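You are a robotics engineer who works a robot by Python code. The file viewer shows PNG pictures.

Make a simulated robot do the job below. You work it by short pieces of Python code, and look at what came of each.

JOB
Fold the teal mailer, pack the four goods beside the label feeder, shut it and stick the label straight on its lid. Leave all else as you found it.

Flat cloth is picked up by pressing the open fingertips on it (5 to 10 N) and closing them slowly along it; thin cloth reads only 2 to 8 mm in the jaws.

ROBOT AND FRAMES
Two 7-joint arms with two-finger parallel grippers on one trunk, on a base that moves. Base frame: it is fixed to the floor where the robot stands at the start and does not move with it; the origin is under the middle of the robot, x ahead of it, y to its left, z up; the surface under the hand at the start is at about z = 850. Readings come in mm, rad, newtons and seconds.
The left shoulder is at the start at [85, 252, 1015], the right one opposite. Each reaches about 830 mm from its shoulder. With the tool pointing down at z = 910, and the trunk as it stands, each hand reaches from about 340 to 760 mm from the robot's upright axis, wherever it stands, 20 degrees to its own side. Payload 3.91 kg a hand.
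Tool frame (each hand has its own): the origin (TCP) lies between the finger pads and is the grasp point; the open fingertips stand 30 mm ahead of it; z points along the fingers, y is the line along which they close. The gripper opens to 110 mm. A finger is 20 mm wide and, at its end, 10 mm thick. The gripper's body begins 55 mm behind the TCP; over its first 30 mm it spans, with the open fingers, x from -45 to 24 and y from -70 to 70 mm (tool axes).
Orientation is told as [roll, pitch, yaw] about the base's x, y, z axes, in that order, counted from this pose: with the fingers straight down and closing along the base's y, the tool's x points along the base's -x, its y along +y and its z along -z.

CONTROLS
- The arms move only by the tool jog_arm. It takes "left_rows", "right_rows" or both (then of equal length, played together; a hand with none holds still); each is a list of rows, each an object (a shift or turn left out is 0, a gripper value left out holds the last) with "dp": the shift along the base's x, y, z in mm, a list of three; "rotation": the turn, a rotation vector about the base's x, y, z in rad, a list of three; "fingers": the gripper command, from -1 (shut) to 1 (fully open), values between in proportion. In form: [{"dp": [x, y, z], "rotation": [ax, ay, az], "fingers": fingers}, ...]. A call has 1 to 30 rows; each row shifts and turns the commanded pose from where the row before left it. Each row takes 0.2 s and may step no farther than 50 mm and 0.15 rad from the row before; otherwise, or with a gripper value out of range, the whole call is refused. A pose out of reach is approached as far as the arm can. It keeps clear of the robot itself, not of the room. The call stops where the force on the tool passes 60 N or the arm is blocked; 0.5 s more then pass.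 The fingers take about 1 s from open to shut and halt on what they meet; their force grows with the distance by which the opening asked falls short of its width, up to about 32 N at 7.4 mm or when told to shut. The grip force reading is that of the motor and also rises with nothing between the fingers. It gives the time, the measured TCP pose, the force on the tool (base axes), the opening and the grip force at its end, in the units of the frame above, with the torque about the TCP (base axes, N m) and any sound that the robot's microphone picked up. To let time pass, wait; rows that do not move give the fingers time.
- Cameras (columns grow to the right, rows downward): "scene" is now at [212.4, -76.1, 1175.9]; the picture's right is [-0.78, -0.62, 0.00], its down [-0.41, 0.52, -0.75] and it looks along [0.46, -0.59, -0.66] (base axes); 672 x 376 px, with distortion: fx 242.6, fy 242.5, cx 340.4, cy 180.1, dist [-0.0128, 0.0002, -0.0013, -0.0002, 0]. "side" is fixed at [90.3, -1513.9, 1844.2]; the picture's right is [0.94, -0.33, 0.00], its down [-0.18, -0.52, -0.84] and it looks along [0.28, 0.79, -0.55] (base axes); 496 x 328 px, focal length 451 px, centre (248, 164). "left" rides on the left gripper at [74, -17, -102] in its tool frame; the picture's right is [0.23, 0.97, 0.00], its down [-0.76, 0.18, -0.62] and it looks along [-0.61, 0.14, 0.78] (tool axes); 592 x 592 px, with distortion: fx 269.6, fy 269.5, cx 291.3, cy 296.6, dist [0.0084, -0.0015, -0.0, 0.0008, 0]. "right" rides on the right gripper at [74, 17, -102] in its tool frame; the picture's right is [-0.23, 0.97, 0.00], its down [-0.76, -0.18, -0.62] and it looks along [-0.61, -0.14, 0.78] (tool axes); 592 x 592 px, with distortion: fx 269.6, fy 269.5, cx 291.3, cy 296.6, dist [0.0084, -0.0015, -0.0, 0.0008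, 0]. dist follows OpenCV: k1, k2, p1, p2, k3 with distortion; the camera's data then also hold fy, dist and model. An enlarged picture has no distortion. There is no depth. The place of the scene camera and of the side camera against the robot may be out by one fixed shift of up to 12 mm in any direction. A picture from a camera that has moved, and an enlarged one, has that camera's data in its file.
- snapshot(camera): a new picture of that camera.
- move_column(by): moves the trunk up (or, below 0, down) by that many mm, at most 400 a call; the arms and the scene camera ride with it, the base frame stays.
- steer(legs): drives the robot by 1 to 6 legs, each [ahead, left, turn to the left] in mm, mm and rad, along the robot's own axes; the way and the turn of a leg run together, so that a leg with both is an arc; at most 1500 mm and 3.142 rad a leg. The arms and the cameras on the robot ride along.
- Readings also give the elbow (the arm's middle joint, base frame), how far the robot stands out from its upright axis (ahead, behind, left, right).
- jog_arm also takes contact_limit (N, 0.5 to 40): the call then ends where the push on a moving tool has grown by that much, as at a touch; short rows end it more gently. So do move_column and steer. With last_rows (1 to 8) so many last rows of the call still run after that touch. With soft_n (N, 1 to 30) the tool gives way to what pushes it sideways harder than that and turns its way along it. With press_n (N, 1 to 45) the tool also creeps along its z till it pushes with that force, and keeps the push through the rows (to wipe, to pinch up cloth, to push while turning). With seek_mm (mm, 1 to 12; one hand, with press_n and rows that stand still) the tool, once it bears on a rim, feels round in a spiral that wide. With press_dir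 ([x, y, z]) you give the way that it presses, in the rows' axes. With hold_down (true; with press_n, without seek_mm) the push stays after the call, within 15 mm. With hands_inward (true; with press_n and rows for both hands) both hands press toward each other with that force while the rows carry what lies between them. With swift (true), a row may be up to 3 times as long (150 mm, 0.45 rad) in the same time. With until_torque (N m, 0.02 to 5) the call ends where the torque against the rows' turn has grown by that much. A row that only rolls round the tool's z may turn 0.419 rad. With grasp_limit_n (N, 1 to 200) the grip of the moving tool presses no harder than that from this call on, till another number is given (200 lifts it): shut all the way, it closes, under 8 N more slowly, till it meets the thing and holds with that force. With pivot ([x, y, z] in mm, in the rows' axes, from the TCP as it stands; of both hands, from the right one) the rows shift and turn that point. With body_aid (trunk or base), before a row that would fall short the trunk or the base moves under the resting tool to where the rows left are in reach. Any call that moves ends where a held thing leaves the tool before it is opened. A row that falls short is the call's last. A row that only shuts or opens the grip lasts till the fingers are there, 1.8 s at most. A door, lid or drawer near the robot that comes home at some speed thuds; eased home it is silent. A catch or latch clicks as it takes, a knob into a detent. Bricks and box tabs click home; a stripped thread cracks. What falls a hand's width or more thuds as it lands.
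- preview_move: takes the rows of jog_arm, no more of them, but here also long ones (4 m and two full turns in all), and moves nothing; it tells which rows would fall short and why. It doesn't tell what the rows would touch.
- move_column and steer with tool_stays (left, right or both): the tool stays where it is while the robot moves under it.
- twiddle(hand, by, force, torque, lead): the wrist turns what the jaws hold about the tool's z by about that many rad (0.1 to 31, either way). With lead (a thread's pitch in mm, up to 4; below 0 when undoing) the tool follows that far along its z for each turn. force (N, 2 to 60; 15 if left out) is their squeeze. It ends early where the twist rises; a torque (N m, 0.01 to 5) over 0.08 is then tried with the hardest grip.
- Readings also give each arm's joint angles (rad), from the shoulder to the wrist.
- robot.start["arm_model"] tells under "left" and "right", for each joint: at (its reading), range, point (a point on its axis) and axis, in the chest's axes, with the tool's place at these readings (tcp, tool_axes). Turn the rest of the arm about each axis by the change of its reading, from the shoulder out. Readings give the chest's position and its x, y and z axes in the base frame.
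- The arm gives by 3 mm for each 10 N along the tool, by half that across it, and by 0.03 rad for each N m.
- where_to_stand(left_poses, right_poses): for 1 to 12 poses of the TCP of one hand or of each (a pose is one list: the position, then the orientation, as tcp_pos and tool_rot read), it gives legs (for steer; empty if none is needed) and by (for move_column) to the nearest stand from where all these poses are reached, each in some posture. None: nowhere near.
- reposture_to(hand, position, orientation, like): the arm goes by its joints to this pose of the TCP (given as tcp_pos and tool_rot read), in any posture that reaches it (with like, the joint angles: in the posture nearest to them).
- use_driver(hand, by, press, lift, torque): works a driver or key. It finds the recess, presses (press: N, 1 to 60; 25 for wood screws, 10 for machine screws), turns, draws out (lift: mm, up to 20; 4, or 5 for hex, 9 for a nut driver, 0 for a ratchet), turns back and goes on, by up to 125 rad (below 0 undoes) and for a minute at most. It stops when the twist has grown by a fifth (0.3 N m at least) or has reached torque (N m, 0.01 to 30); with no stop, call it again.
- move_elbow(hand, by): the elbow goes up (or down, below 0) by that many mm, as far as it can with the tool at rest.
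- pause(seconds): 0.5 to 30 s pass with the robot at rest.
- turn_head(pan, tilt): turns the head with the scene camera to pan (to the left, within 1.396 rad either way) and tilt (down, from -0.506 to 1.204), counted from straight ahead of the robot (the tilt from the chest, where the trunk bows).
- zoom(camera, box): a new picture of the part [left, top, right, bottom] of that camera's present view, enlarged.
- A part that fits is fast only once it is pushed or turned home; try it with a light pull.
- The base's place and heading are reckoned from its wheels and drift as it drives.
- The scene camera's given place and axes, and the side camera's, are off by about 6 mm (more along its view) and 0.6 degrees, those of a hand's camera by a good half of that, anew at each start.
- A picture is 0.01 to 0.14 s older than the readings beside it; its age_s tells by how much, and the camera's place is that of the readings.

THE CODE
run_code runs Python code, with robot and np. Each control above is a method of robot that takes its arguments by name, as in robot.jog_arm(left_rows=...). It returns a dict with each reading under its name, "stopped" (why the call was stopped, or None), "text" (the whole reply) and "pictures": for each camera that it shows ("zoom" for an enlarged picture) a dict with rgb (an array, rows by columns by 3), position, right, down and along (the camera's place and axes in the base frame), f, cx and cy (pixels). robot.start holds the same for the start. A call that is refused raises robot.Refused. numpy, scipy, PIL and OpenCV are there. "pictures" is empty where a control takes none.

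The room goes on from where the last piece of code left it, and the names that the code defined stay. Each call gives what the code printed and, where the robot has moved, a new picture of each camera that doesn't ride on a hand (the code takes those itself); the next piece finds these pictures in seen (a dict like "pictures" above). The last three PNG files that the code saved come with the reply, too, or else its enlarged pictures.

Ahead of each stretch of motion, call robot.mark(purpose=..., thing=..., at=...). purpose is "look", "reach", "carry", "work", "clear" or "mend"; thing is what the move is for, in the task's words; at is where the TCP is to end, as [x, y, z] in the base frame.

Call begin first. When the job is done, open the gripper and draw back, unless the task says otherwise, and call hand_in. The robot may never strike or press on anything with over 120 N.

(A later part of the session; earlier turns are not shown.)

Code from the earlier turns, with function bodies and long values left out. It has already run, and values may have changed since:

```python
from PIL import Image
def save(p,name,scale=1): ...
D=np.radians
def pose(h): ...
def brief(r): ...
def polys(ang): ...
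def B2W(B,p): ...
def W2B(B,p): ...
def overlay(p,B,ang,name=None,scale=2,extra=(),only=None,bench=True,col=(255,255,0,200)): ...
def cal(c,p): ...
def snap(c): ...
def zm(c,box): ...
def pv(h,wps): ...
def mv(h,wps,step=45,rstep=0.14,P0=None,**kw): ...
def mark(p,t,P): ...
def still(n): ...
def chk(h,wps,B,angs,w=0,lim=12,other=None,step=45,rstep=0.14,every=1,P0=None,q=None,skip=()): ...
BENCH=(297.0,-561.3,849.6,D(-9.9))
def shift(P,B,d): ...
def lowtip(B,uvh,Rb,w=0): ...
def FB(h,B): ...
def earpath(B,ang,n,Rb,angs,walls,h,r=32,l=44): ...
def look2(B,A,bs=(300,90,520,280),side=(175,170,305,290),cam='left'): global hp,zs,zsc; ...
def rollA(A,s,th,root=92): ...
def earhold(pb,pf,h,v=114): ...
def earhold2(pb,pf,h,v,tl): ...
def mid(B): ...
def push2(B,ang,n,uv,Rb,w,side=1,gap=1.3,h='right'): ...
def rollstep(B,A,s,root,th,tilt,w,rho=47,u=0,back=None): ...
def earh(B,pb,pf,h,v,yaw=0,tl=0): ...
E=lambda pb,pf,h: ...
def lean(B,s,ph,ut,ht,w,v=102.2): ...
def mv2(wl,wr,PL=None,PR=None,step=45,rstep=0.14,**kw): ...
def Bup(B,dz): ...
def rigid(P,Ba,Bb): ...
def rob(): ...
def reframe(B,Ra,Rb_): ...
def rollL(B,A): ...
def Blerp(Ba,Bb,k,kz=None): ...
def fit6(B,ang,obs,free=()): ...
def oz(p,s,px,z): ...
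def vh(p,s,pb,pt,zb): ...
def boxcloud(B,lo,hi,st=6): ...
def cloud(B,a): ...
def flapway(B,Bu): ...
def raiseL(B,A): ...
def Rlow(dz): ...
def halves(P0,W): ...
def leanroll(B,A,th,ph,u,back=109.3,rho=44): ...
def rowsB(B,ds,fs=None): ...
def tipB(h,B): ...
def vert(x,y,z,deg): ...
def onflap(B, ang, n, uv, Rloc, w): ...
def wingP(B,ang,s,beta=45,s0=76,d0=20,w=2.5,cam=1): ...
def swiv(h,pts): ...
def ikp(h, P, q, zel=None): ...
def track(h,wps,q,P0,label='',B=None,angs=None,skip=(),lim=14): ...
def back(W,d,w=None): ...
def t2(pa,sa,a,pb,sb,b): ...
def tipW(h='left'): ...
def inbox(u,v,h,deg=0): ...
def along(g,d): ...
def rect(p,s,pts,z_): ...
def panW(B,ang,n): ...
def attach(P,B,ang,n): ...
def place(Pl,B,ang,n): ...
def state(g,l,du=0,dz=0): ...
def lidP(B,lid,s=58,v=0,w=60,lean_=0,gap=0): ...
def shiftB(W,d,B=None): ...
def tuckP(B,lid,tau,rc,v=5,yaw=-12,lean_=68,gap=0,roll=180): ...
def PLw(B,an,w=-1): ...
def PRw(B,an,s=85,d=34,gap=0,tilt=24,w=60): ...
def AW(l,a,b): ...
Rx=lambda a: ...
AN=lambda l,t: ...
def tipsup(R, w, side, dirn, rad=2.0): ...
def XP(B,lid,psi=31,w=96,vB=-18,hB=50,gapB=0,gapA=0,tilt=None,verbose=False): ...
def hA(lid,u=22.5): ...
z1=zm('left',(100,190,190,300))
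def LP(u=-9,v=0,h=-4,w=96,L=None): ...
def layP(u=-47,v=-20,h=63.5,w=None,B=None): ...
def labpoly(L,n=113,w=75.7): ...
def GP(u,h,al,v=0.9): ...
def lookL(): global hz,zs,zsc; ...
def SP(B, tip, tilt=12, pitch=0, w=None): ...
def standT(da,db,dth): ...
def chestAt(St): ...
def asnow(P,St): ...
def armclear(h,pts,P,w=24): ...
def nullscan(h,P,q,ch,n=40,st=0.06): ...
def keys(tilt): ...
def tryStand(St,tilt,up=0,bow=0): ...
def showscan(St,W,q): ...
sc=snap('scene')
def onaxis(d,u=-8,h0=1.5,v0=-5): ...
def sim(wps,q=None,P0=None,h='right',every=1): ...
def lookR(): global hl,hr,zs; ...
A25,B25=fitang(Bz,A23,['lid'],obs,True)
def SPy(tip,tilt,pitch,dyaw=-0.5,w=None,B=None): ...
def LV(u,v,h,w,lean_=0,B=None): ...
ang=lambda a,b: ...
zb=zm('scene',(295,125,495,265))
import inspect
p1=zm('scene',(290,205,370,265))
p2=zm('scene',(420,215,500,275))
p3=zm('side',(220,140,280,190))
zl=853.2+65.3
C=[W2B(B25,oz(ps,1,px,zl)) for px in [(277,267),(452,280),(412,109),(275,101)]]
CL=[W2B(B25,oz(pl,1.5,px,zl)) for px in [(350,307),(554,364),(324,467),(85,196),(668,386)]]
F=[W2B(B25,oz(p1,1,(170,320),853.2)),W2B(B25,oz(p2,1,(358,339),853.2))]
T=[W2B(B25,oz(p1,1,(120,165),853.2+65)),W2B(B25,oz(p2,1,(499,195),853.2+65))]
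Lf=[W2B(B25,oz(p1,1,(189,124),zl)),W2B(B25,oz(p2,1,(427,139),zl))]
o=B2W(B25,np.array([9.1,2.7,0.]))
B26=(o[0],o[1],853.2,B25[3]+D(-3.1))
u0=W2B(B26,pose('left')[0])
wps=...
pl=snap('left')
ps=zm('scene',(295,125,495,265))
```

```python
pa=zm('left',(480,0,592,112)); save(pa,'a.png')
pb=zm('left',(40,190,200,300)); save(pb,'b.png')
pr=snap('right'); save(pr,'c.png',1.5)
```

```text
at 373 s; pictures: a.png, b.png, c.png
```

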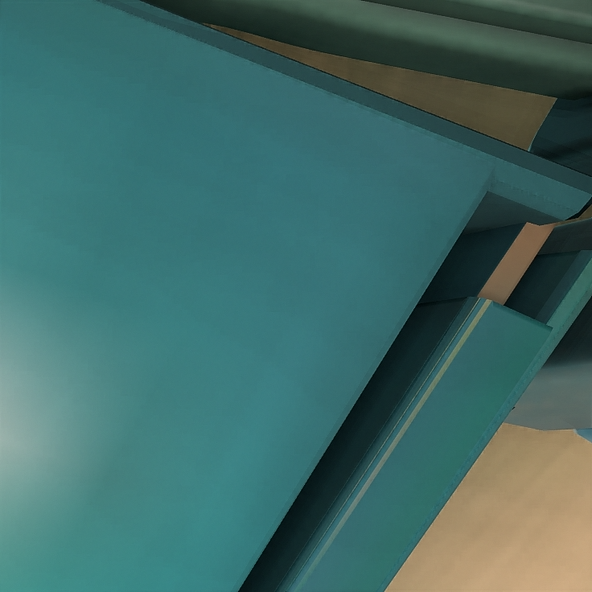

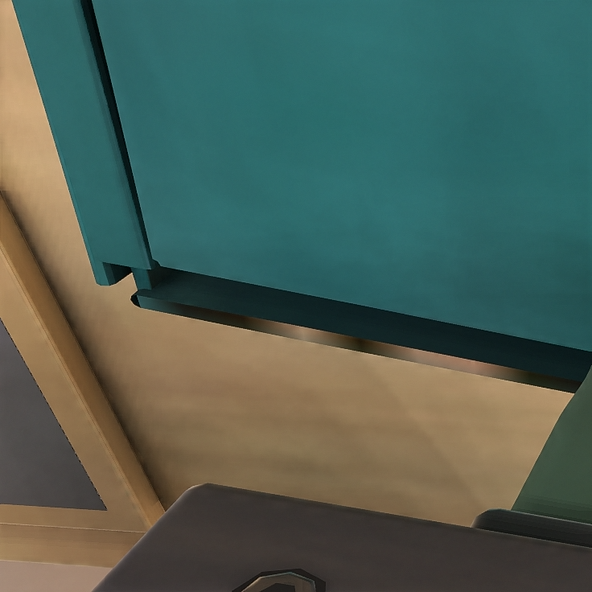

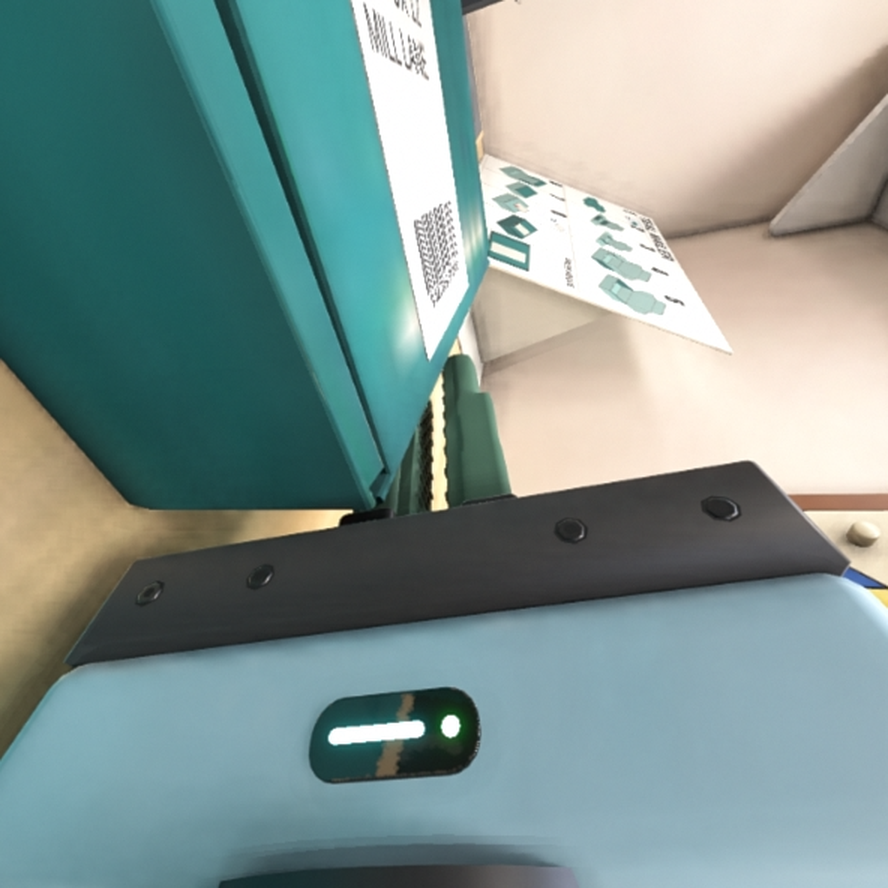

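```python
zl=853.2+65
print('rear right: strip end',W2B(B26,oz(pa,1,(550,325),zl)).round(1),W2B(B26,oz(pa,1,(478,297),zl)).round(1),'back wall inner',W2B(B26,oz(pa,1,(489,190),zl-1)).round(1),W2B(B26,oz(pa,1,(565,219),zl-1)).round(1),'outer',W2B(B26,oz(pa,1,(560,165),zl-1)).round(1))
print('front left: lid corner',W2B(B26,oz(pb,1,(157,264),zl)).round(1),'strip end',W2B(B26,oz(pb,1,(110,263),zl)).round(1),'front wall',W2B(B26,oz(pb,1,(135,303),zl-2)).round(1))
p1=zm('scene',(290,205,350,250)); save(p1,'a.png')
p2=zm('scene',(440,220,500,265)); save(p2,'b.png')
pc=zm('left',(340,250,440,330)); save(pc,'c.png')
```

```text
rear right: strip end [  56.4 -106.7   65. ] [  56.5 -100.6   65. ] back wall inner [ 61.4 -97.4  64. ] [  61.4 -103.7   64. ] outer [  63.5 -101.    64. ]
front left: lid corner [-62.9  93.9  65. ] strip end [-64.3 100.6  65. ] front wall [-72.1 100.2  63. ]
at 373 s; pictures: a.png, b.png, c.png
```

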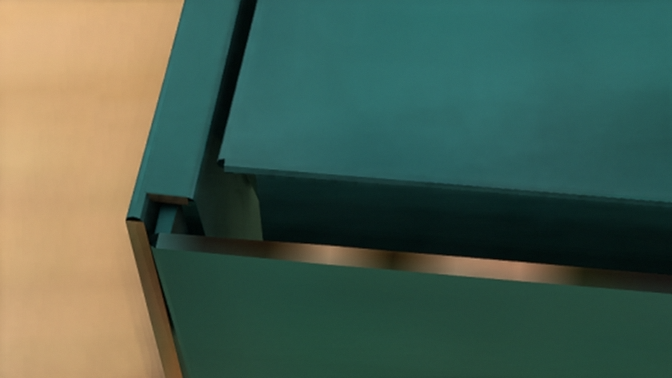

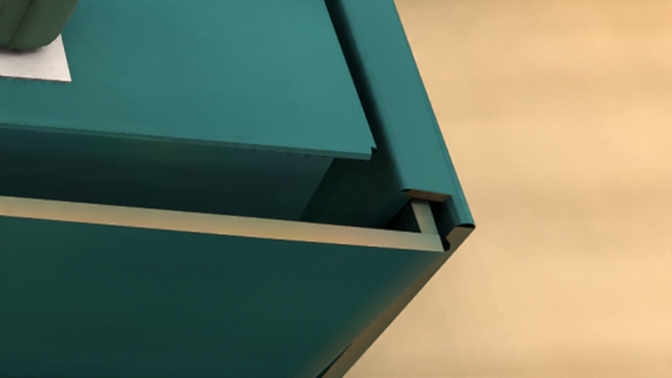

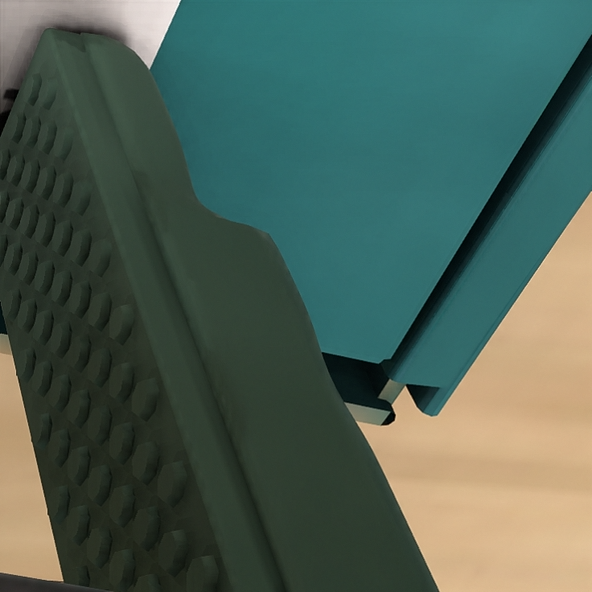

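```python
for n,a,b in [('lidL',(pb,1,(157,263)),(p1,1,(224,161))),('stripL_in',(pb,1,(143,267)),(p1,1,(193,196))),('stripL_out',(pb,1,(106,263)),(p1,1,(147,194))),('frontL',(pb,1,(134,300)),(p1,1,(158,240))),
              ('lidR',(pc,1,(385,363)),(p2,1,(373,149))),('stripR_out',(pc,1,(440,387)),(p2,1,(450,194))),('frontR',(pc,1,(390,412)),(p2,1,(441,240)))]:
    X,res=t2(*a,*b); print(n,W2B(B26,X).round(1),res)
```

```text
lidL [-63.1  93.9  64.5] [0.2 0.2]
stripL_in [-66.7  98.3  61. ] [0.6 0.6]
stripL_out [-67.3 104.3  60.9] [0. 0.]
frontL [-73.6 102.   60.1] [0.5 0.5]
lidR [-65.  -99.1  64.4] [0.4 0.4]
stripR_out [ -69.1 -109.2   61. ] [0.5 0.5]
frontR [ -75.1 -106.9   59.2] [0.5 0.5]
at 373 s; pictures: none, as the robot has not moved
```

```python
for n,P in polys(A25).items(): print(n,np.round(P,1).tolist())
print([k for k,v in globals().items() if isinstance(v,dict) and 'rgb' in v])
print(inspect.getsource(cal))
```

```text
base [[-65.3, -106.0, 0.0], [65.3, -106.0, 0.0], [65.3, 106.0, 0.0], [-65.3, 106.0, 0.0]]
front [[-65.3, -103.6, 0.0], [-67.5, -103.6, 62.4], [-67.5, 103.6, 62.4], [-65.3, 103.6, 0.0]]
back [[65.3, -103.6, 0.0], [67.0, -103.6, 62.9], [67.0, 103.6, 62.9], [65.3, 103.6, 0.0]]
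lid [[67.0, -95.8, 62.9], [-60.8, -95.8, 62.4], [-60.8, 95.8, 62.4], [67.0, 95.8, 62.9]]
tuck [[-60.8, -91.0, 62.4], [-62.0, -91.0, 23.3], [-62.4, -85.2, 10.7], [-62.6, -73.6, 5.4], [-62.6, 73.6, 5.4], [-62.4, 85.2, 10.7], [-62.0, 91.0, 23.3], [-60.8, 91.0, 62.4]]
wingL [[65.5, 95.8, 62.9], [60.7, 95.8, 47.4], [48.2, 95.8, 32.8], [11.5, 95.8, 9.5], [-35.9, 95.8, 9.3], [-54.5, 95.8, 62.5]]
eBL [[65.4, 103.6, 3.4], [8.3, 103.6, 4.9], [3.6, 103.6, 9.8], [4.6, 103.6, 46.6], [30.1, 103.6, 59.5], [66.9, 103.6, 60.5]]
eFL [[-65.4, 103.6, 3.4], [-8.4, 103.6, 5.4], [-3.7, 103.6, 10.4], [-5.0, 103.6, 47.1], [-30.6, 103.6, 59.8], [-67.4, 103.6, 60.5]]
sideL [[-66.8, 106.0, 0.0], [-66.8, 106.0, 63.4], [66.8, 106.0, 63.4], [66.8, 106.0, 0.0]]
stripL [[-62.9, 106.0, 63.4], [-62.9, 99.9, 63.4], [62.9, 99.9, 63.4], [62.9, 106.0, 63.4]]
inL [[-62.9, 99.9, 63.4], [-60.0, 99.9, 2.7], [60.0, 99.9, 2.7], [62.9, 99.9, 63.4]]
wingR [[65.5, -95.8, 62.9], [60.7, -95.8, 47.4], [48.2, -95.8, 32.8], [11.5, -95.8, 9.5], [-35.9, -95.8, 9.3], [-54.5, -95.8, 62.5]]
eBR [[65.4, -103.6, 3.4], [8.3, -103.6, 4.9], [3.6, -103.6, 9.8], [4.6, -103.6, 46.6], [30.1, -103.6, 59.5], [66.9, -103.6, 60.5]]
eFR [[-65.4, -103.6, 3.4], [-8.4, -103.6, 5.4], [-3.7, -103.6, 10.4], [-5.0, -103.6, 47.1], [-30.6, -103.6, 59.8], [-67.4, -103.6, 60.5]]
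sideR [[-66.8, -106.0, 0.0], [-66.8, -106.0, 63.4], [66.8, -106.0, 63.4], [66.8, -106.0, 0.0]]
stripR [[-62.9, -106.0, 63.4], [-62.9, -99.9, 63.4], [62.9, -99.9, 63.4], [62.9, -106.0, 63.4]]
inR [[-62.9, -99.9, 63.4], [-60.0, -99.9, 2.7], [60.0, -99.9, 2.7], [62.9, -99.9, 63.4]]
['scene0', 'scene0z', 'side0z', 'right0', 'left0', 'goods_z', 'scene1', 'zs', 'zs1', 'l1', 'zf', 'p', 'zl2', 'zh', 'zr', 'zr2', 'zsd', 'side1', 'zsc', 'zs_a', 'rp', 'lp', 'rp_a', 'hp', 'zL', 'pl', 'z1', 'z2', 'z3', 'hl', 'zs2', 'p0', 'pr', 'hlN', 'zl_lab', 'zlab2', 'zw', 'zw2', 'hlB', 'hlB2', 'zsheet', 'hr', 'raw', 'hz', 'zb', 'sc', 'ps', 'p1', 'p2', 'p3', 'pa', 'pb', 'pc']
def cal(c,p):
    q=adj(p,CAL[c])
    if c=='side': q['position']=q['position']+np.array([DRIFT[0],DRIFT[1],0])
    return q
at 373 s; pictures: none, as the robot has not moved
```

```python
for k in ('zb','sc','hz','hr','raw','hlB','hlB2','zw','zw2','zs','zs1','zs2','z1','z2','z3'):
    v=globals()[k]; print(k,np.asarray(v['rgb']).shape,np.round(v['position']),round(float(v['f'])))
save(zb,'a.png'); save(sc,'b.png'); save(z1,'c.png')
```

```text
zb (378, 672, 3) [ 354. -103. 1159.] 649
sc (376, 672, 3) [ 353. -103. 1160.] 243
hz (592, 592, 3) [ 628.  250. 1089.] 615
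hr (592, 592, 3) [ 514. -365.  949.] 270
raw (592, 592, 3) [ 384. -125. 1062.] 1451
hlB (592, 592, 3) [ 594.  284. 1084.] 270
hlB2 (592, 592, 3) [598. 316. 992.] 270
zw (328, 496, 3) [   84. -1501.  1828.] 985
zw2 (378, 672, 3) [ 238.  -96. 1160.] 594
zs (328, 496, 3) [   84. -1501.  1828.] 2956
zs1 (378, 672, 3) [ 153. -402. 1169.] 412
zs2 (328, 496, 3) [   84. -1501.  1828.] 2463
z1 (592, 592, 3) [ 383. -121. 1060.] 1452
z2 (592, 592, 3) [ 383. -121. 1060.] 1598
z3 (328, 496, 3) [   84. -1501.  1828.] 3437
at 373 s; pictures: a.png, b.png, c.png
```

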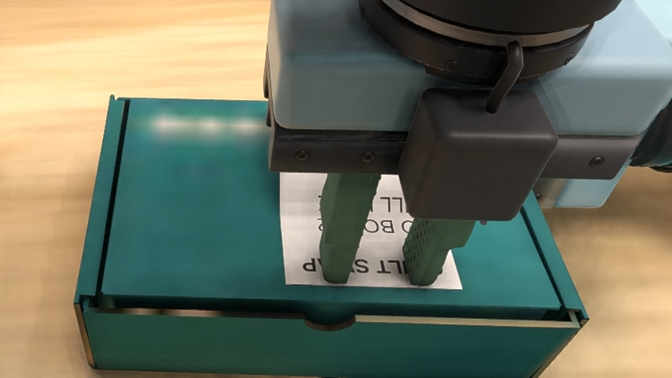

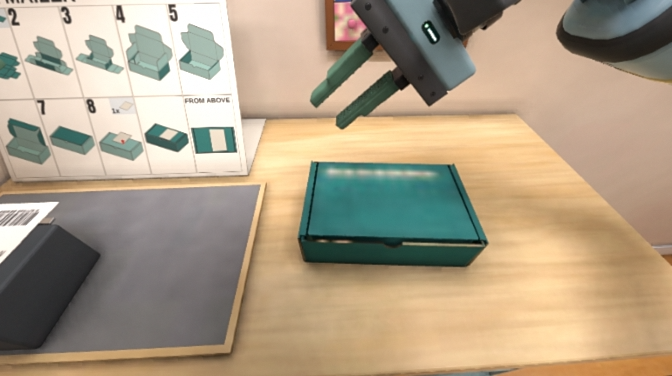

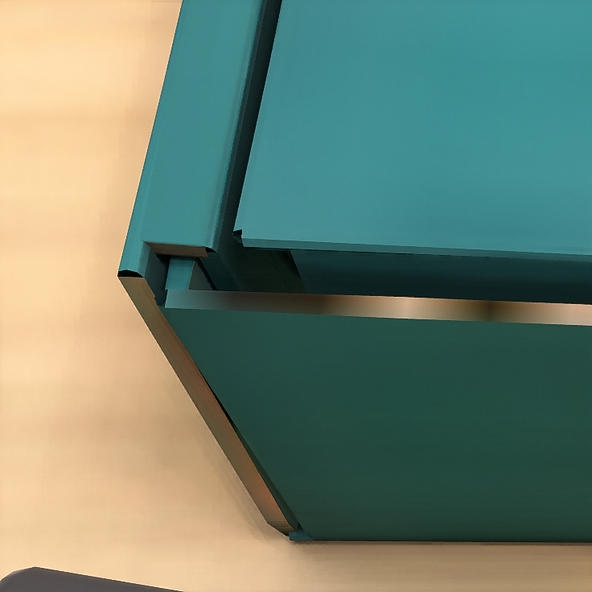

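```python
for px,h in [((372,393),67),((505,417),67),((698,43),65),((384,0),65),((349,331),67)]:
    print(W2B(B26,oz(pl,1.5,px,853.2+h)).round(1))
mark('work','label',LV(44,-21,66.3,53,B=B26))
r=brief(robot.jog_arm(left_rows=rowsB(B26,[(-2,-0.5,-1),(0,0,0),(0,0,0),(0,0,0),(5,0,0)]+[(9.5,0,0)]*9+[(0,0,0)]),press_n=6))
tipB('left',B26); tipB('right',B26)
pl=snap('left'); save(pl,'a.png',1.5)
ps=zm('scene',(295,125,495,265)); save(ps,'b.png')
```

```text
[-56.9   4.2  67. ]
[-55.8 -48.5  67. ]
[ 54.5 -58.4  65. ]
[45.  14.6 65. ]
[-34.1  15.   67. ]
t 376.1 stopped: None
  left [587.5, -240.7, 947.4] [-0.001, -0.008, 2.828] F [-2.5, 0.4, 4.9] T [-0.05, 0.18, -0.05] w 53.0 g 0.0 el [531.9, 61.1, 1114.4] q [2.5, -0.12, -1.63, 1.19, -1.23, 1.61, 1.17]
  right [608.6, -289.5, 914.6] [1.365, -0.002, -0.255] F [2.0, -1.6, 0.1] T [-0.01, -0.02, -0.04] w 7.1 g 0.0 el [308.1, -601.7, 1074.3] q [2.56, 0.94, -2.27, 1.81, 0.3, 0.73, 2.74]
  > left joints allow a turn about the tool's z of: [4.189, -1.92]
left tip [ 42.4 -20.2  64.2] palm edge [ 66.6 -20.4 149. ] F [-2.5 -0.4  4.9] T [-0.1   0.16 -0.05] w 53.0
right tip [ 76.  -31.   55.3] palm edge [  57.1 -115.3   72.6] F [ 2.4 -0.9  0.1] T [-0.   -0.02 -0.04] w 7.1
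at 376 s; pictures: scene, side, a.png, b.png
```

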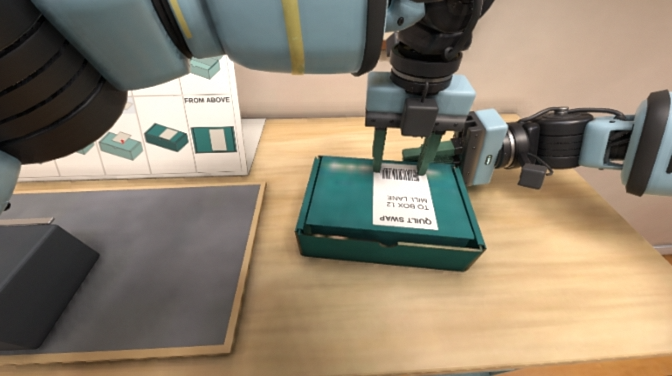

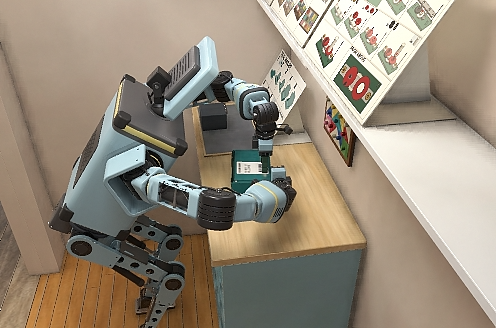

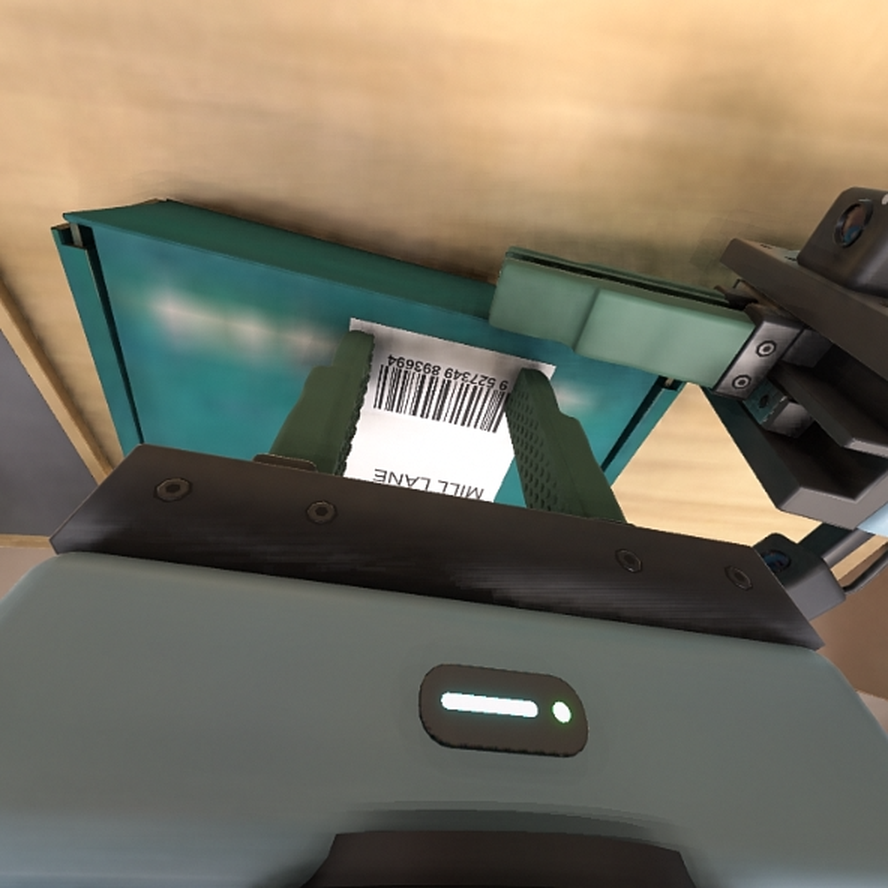

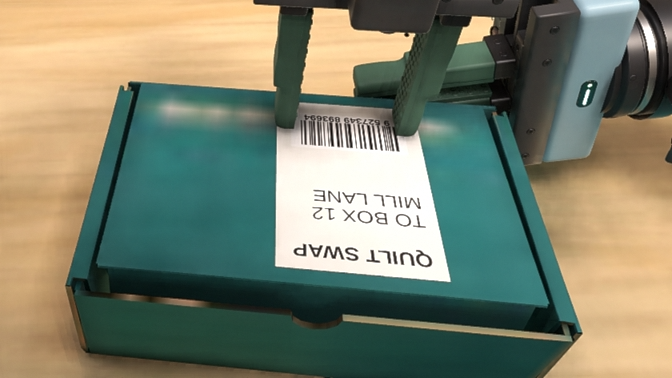

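```python
for px,h in [((349,318),64),((555,365),64)]:
    print(W2B(B26,oz(pl,1.5,px,853.2+h)).round(1))
wps=[LV(42,-20.5,70,53,B=B26),LV(41,-21,71,3,B=B26),LV(40,-21,71,3,B=B26),LV(40,-21,69,3,B=B26),LV(40,-21,66,3,B=B26)]
mark('work','label',LV(40,-21,64,3,B=B26))
r=mv('left',wps)
r=brief(robot.jog_arm(left_rows=still(3),press_n=6))
tipB('left',B26); tipB('right',B26)
ps=zm('scene',(295,125,495,265)); save(ps,'b.png')
```

```text
[58.8 15.4 64. ]
[ 58.1 -58.1  64. ]
t 377.6 stopped: None
  left [585.6, -242.9, 947.5] [-0.004, 0.009, 2.833] F [0.0, -0.2, 0.1] T [0.0, 0.0, 0.01] w 35.3 g 0.1 el [535.2, 64.4, 1118.0] q [2.51, -0.12, -1.63, 1.22, -1.24, 1.6, 1.19]
  right [608.7, -289.6, 914.5] [1.365, -0.002, -0.254] F [0.0, 0.8, -0.5] T [0.02, 0.0, -0.01] w 7.1 g 0.1 el [308.1, -601.7, 1074.3] q [2.56, 0.94, -2.27, 1.81, 0.3, 0.73, 2.74]
  > left joints allow a turn about the tool's z of: [4.189, -1.92]
t 378.7 stopped: None
  left [585.5, -242.7, 947.2] [0.001, 0.011, 2.834] F [0.8, 0.4, 4.6] T [0.01, 0.04, 0.0] w 18.7 g 1.5 el [530.7, 63.4, 1118.9] q [2.51, -0.11, -1.63, 1.22, -1.24, 1.6, 1.19]
  right [608.5, -289.5, 914.5] [1.365, -0.002, -0.254] F [0.4, 0.4, 0.5] T [-0.03, -0.02, -0.02] w 7.1 g 0.0 el [308.1, -601.7, 1074.3] q [2.56, 0.94, -2.27, 1.81, 0.3, 0.73, 2.73]
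  > left joints allow a turn about the tool's z of: [4.189, -1.92]
left tip [ 41.7 -22.8  64. ] palm edge [ 64.3 -22.6 149.3] F [0.6 0.6 4.6] T [-0.    0.04  0.  ] w 18.7
right tip [ 75.9 -31.   55.2] palm edge [  57.  -115.4   72.5] F [0.3 0.5 0.5] T [-0.02 -0.03 -0.02] w 7.1
at 379 s; pictures: scene, side, b.png
```

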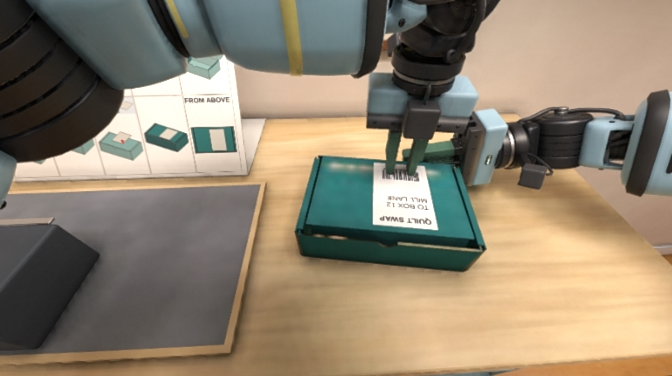

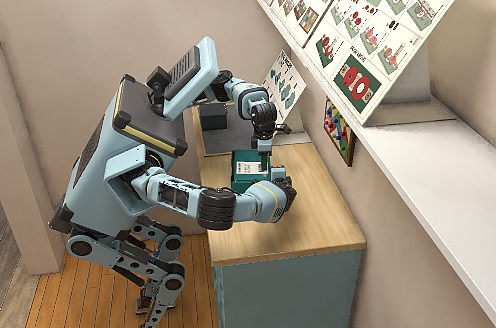

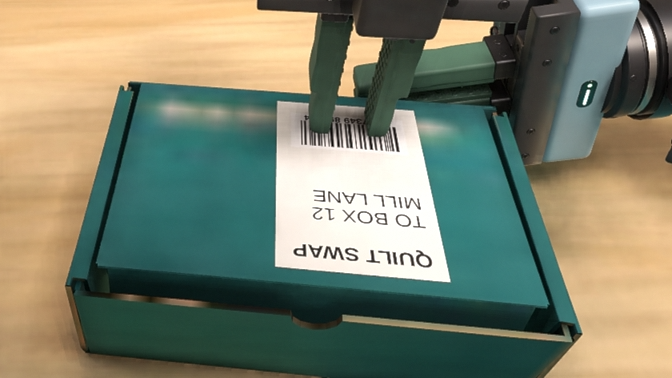

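```python
raw=robot.snapshot(camera='left'); print(raw['text'][:600])
pl=cal('left',raw['pictures']['left']); save(pl,'a.png',1.5)
```

```text
taken
at 380 s; pictures: a.png
```

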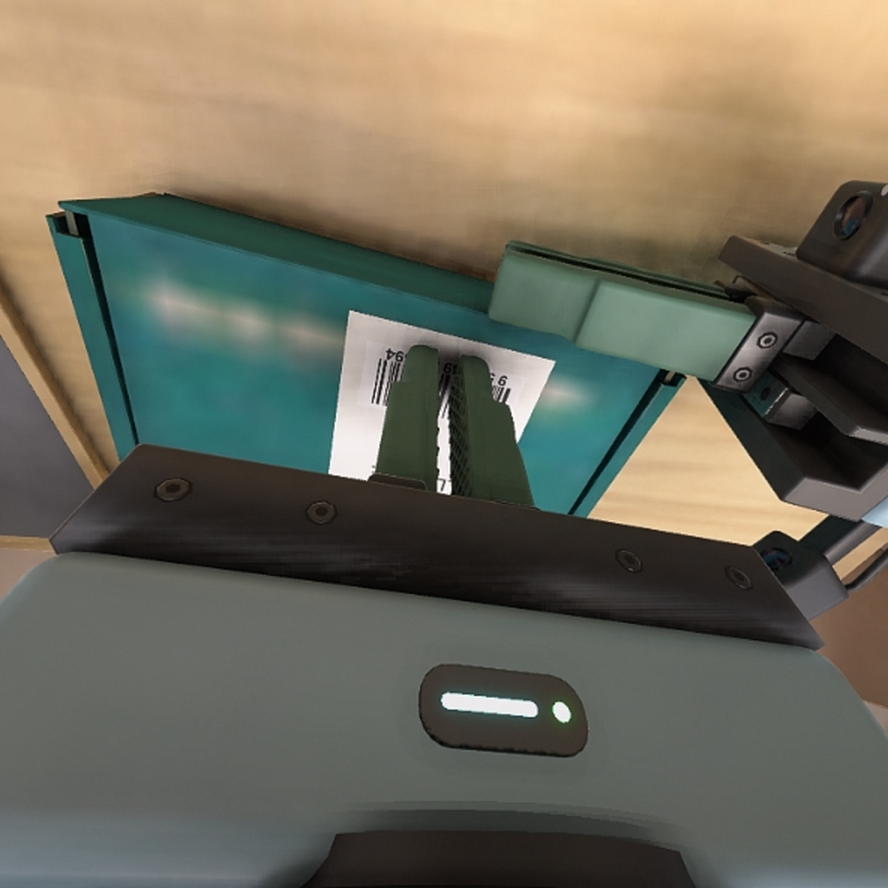

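```python
mark('work','label',LV(-46,-21,64,3,B=B26))
dab=lambda dv,dz:[(0,0,7),(-19,dv,2),(-3,0,-3),(0,0,-6+dz),(0,0,0)]
r=brief(robot.jog_arm(left_rows=rowsB(B26,dab(1.5,-0.5)+dab(0,0)+dab(0,0))))
tipB('left',B26)
ps=zm('scene',(295,125,495,265)); save(ps,'b.png')
```

```text
t 382.6 stopped: None
  left [523.8, -220.6, 947.1] [0.001, 0.013, 2.836] F [3.0, -1.4, 12.1] T [0.02, 0.04, -0.05] w 1.9 g 0.1 el [536.4, 90.5, 1130.0] q [2.54, -0.04, -1.59, 1.51, -1.22, 1.56, 1.41]
  right [608.4, -289.4, 914.8] [1.365, -0.002, -0.254] F [-0.2, -0.7, -1.0] T [0.0, 0.0, -0.02] w 7.1 g 0.1 el [308.1, -601.7, 1074.3] q [2.56, 0.94, -2.27, 1.81, 0.3, 0.73, 2.73]
  > left joints allow a turn about the tool's z of: [4.363, -1.745]
left tip [-23.7 -20.5  63.9] palm edge [ -1.3 -20.3 149.2] F [ 3.3 -0.4 12.1] T [ 0.01  0.04 -0.05] w 1.9
at 383 s; pictures: scene, side, b.png
```

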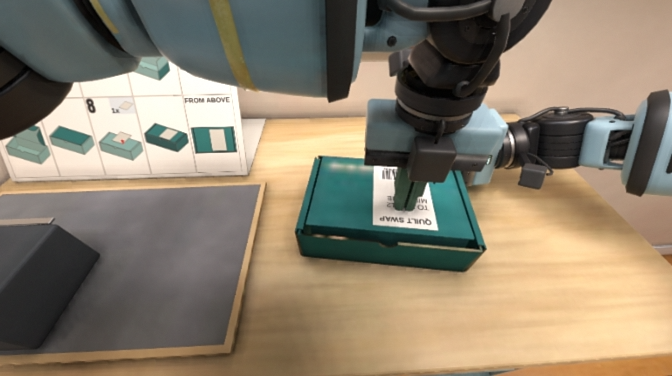

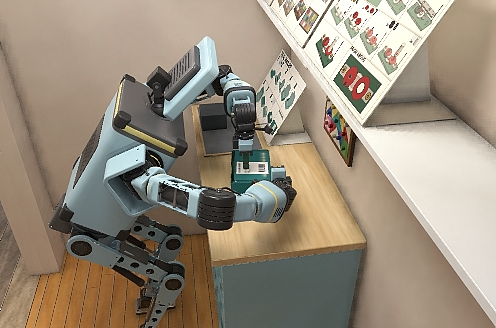

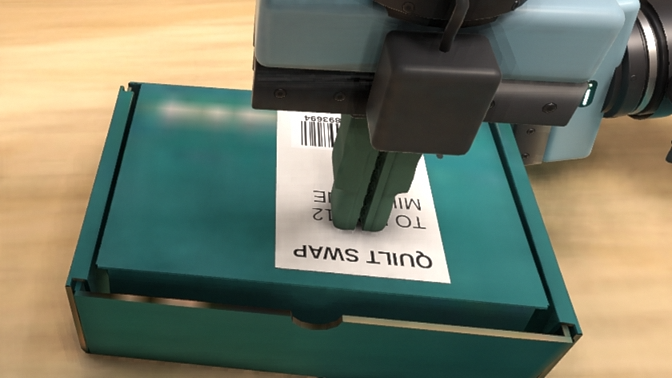

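```python
def crop(p,box,s=8):
    im=Image.fromarray(np.asarray(p['rgb']).astype(np.uint8)).crop(box); return im.resize((im.width*s,im.height*s),Image.BICUBIC)
def grid(ims,nx):
    w,h=ims[0].size; ny=(len(ims)+nx-1)//nx; G=Image.new('RGB',(w*nx,h*ny))
    for i,im in enumerate(ims): G.paste(im,((i%nx)*w,(i//nx)*h))
    return G
BX={'zb':[(65,280,125,330),(540,290,600,340),(95,85,155,135),(70,328,130,378)],'ps':[(55,255,115,305),(530,295,590,345),(105,75,165,125),(60,320,120,370)]}
grid([crop(zb,b,6) for b in BX['zb']]+[crop(ps,b,6) for b in BX['ps']],4).save('a.png')
print(zb['position'],ps['position'])
pr=snap('right'); save(pr,'c.png',1.5)
p3=zm('side',(222,145,282,195)); save(p3,'b.png',1.5)
```

```text
[ 353.85677139 -102.51853447 1159.3922571 ] [ 353.75763712 -102.41850615 1159.59363762]
at 383 s; pictures: a.png, c.png, b.png
```

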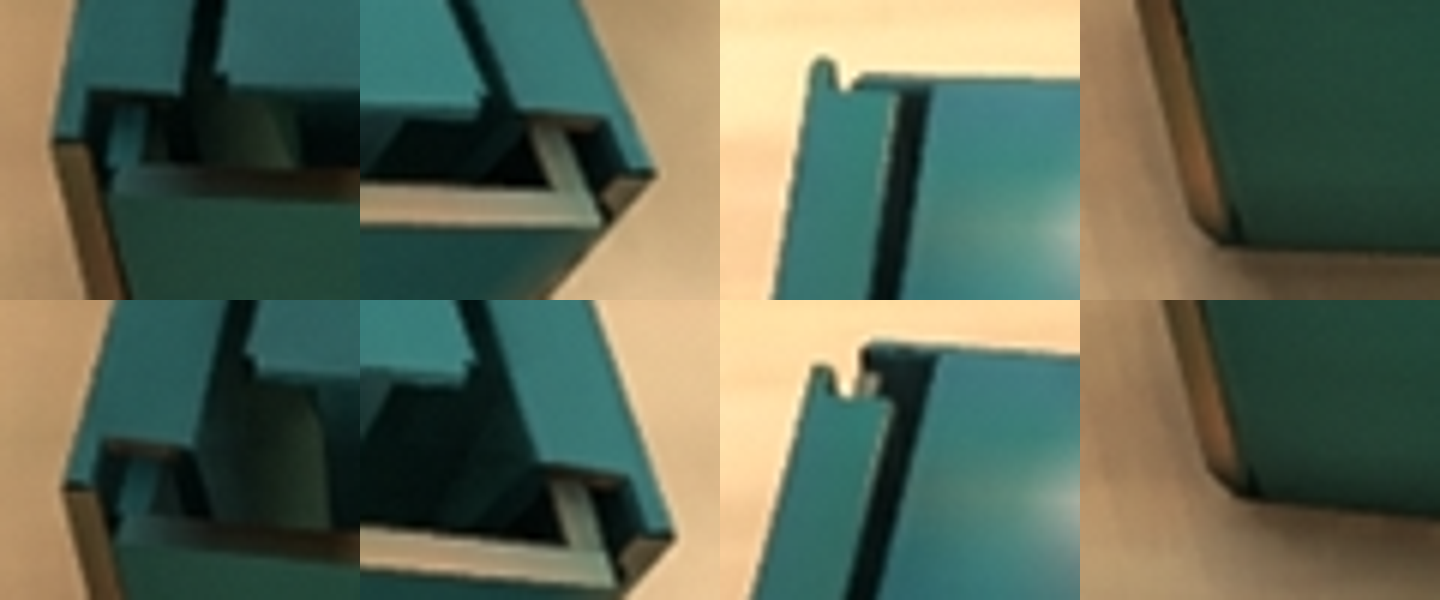

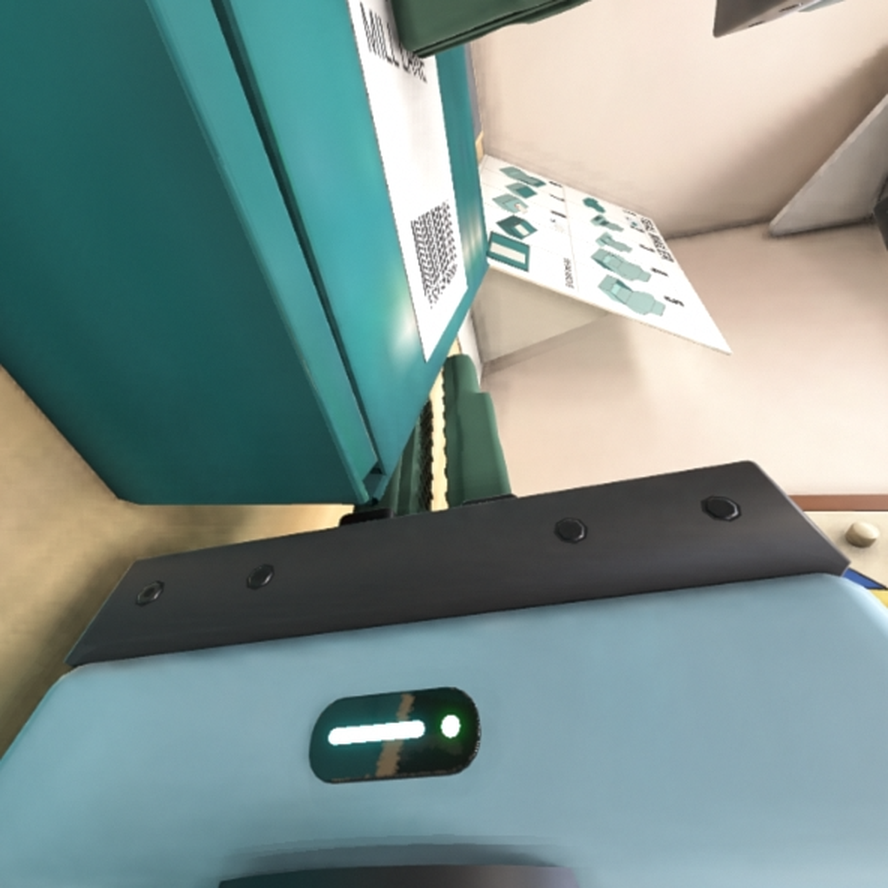

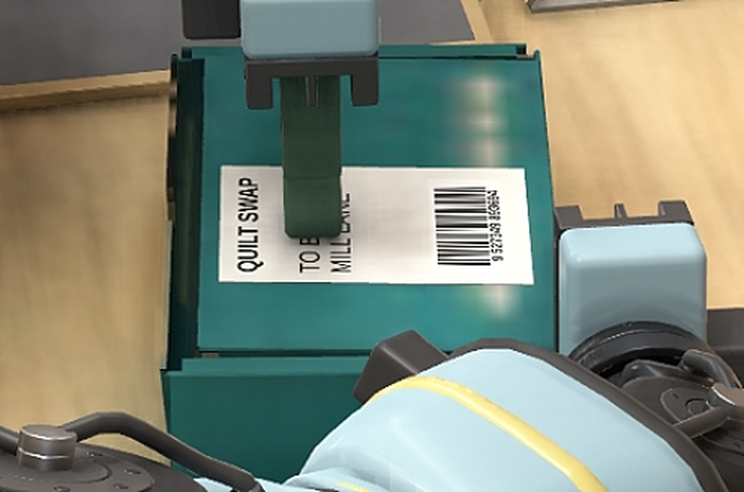

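```python
mark('mend','lid',LV(-33,-21,64,3,B=B26))
r=brief(robot.jog_arm(left_rows=rowsB(B26,[(-3,0,0.3),(-3,0,0.3),(-3,0,0),(0,0,0)])))
tipB('left',B26); tipB('right',B26)
ps2=zm('scene',(295,125,495,265)); save(ps2,'a.png')
p3=zm('side',(222,145,282,195)); save(p3,'b.png',1.5)
```

```text
t 383.5 stopped: None
  left [516.2, -218.7, 948.1] [0.001, 0.013, 2.838] F [4.6, -1.5, 10.8] T [-0.03, -0.05, 0.02] w 1.9 g 0.1 el [537.9, 86.7, 1134.4] q [2.55, -0.03, -1.59, 1.54, -1.22, 1.55, 1.44]
  right [608.7, -289.5, 914.3] [1.365, -0.002, -0.254] F [-0.8, -0.2, -0.5] T [0.01, -0.02, -0.01] w 7.1 g 0.0 el [308.1, -601.7, 1074.3] q [2.56, 0.94, -2.27, 1.81, 0.3, 0.73, 2.74]
  > left joints allow a turn about the tool's z of: [4.363, -1.745]
left tip [-31.5 -21.   64.9] palm edge [ -9.2 -20.8 150.2] F [ 4.8 -0.  10.8] T [-0.01 -0.06  0.02] w 1.9
right tip [ 76.1 -30.9  55. ] palm edge [  57.2 -115.3   72.3] F [-0.7 -0.4 -0.5] T [ 0.02 -0.02 -0.01] w 7.1
at 384 s; pictures: scene, side, a.png, b.png
```

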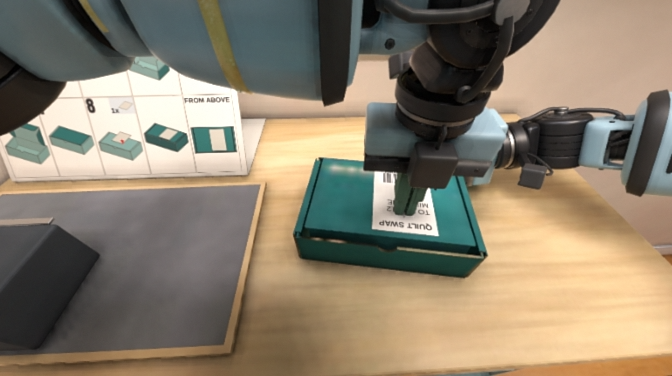

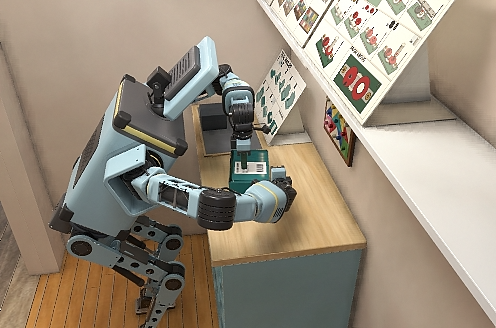

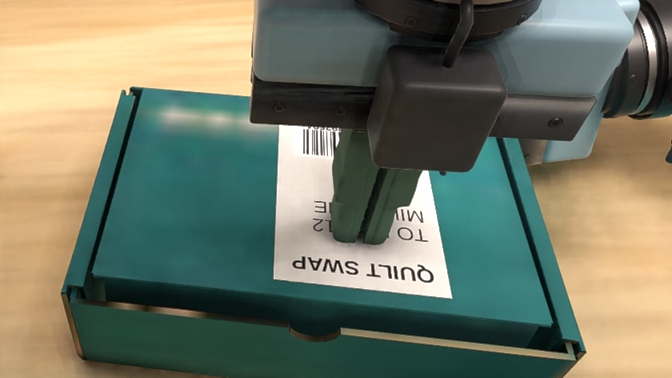

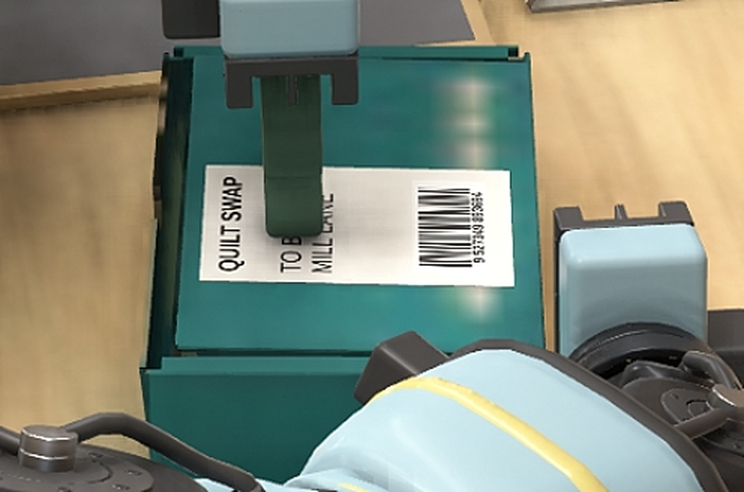

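```python
pl=snap('left'); save(pl,'a.png',1.5)
for n,px,h in [('topFL',(63,293),64),('topFR',(586,351),64),('wallL',(72,303),62),('wallR',(577,361),62),('botL',(83,359),0),('lidL',(92,277),65),('lidR',(551,326),65),('labL',(273,279),65),('labR',(453,298),65),('topBL',(124,90),64)]:
    print(n,W2B(B26,oz(ps2,1,px,853.2+h)).round(1))
```

```text
topFL [-77.3 106.4  64. ]
topFR [ -85.2 -107.7   64. ]
wallL [-80.6 102.   62. ]
wallR [ -88.8 -103.9   62. ]
botL [-75.6 105.5   0. ]
lidL [-69.   95.3  65. ]
lidR [-75.7 -96.5  65. ]
labL [-63.1  17.   65. ]
labR [-65.8 -59.   65. ]
topBL [ 56.5 101.1  64. ]
at 384 s; pictures: a.png
```

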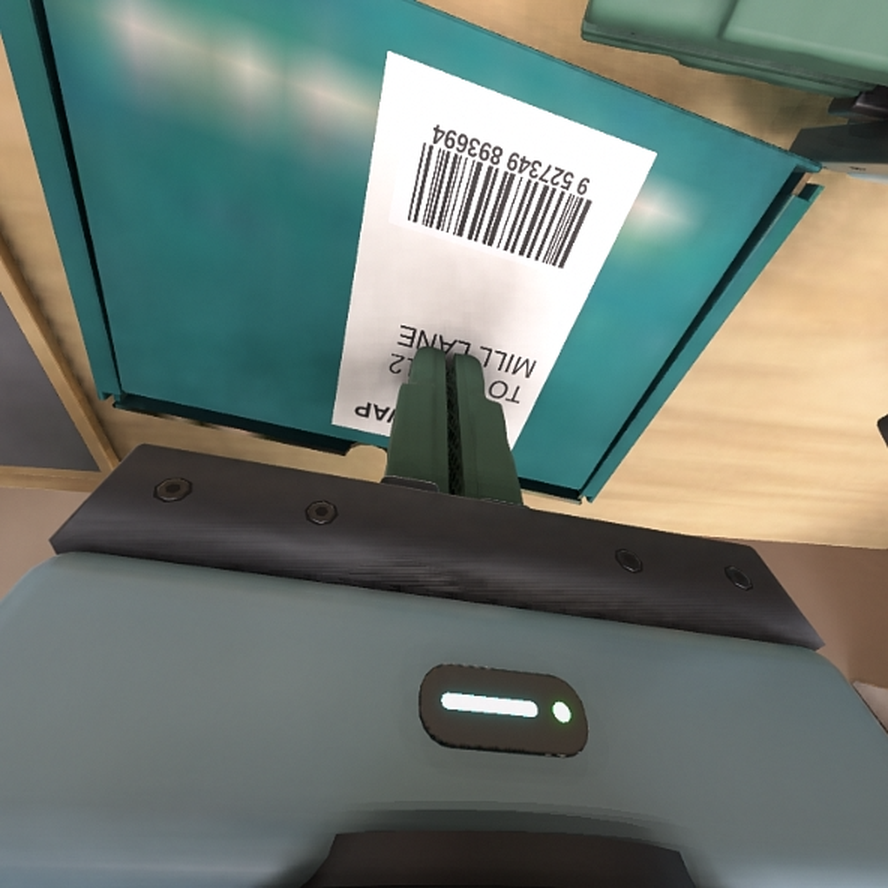

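```python
for n,px,h in [('wallL',(113,407),62),('wallR',(583,504),62),('labFL',(333,424),65),('labBL',(389,51),65),('labBR',(657,153),65),('backR',(820,166),63),('sideRrear',(823,188),64),('backmid',(500,40),64),('palm',(800,135),64),('rtip',(582,36),66)]:
    print(n,W2B(B26,oz(pl,1.5,px,853.2+h)).round(1))
o=B2W(B26,np.array([-12.,-1,0.])); B27=(o[0],o[1],853.2,B26[3]+D(-2.0))
A27=dict(A25,back=83,lid=97)
overlay(pl,B27,A27,'a.png',scale=1.5,only=('front','back','lid','sideL','sideR','stripL','stripR'),bench=False)
print('bench',W2B(BENCH,B2W(B26,np.array([-100,-30,0.]))))
wps=[LV(-33,-21,72,3,B=B26),LV(-49,-21,72,3,B=B26),LV(-51,-21,63,3,B=B26),LV(-51,-21,73,3,B=B26),LV(-100,-35,73,70,B=B26),LV(-101,-35,20,70,B=B26),LV(-77,-35,18,70,B=B26)]
print(pv('left',wps))
chk('left',wps[3:6],B27,A27,w=3,lim=15,other=('right',pose('right'),7),step=30)
```

```text
wallL [-76.3 103.1  62. ]
wallR [ -82.7 -104.3   62. ]
labFL [-61.5  16.7  65. ]
labBL [50.7 12.4 65. ]
labBR [ 48.1 -60.5  65. ]
backR [  56.  -106.4   63. ]
sideRrear [  51.8 -110.5   64. ]
backmid [ 58.8 -12.7  64. ]
palm [ 60.3 -95.2  64. ]
rtip [ 63.6 -30.8  66. ]
bench [ 88.37588635 375.51061089   3.6       ]
every row is in reach
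1 [-38. -21.  73.] q [2.6, -0.0, -1.6, 1.6, -1.2, 1.6, 1.5]  tip+/lid:11 tip-/lid:11 tip-/tuck:12 tip+/tuck:12
2 [-63. -29.  73.] q [2.6, -0.0, -1.6, 1.7, -1.2, 1.5, 1.6]  tip+/lid:11 tip-/lid:11 tip+/tuck:11 tip-/tuck:11 tip+/front:11 tip-/front:11
3 [-87. -37.  73.] q [2.6, -0.0, -1.5, 1.7, -1.2, 1.5, 1.6]  tip+/front:13 tip-/front:15
4 [-87. -37.  46.] q [2.6, -0.0, -1.6, 1.7, -1.2, 1.5, 1.6]  tip+/front:8 tip-/front:11 fin+/front:12 fin-/front:14
5 [-88. -37.  20.] q [2.5, -0.1, -1.6, 1.8, -1.2, 1.4, 1.7]  fin+/front:8 tip+/front:9 fin-/front:10 tip-/front:12
at 384 s; pictures: scene, side, a.png
```

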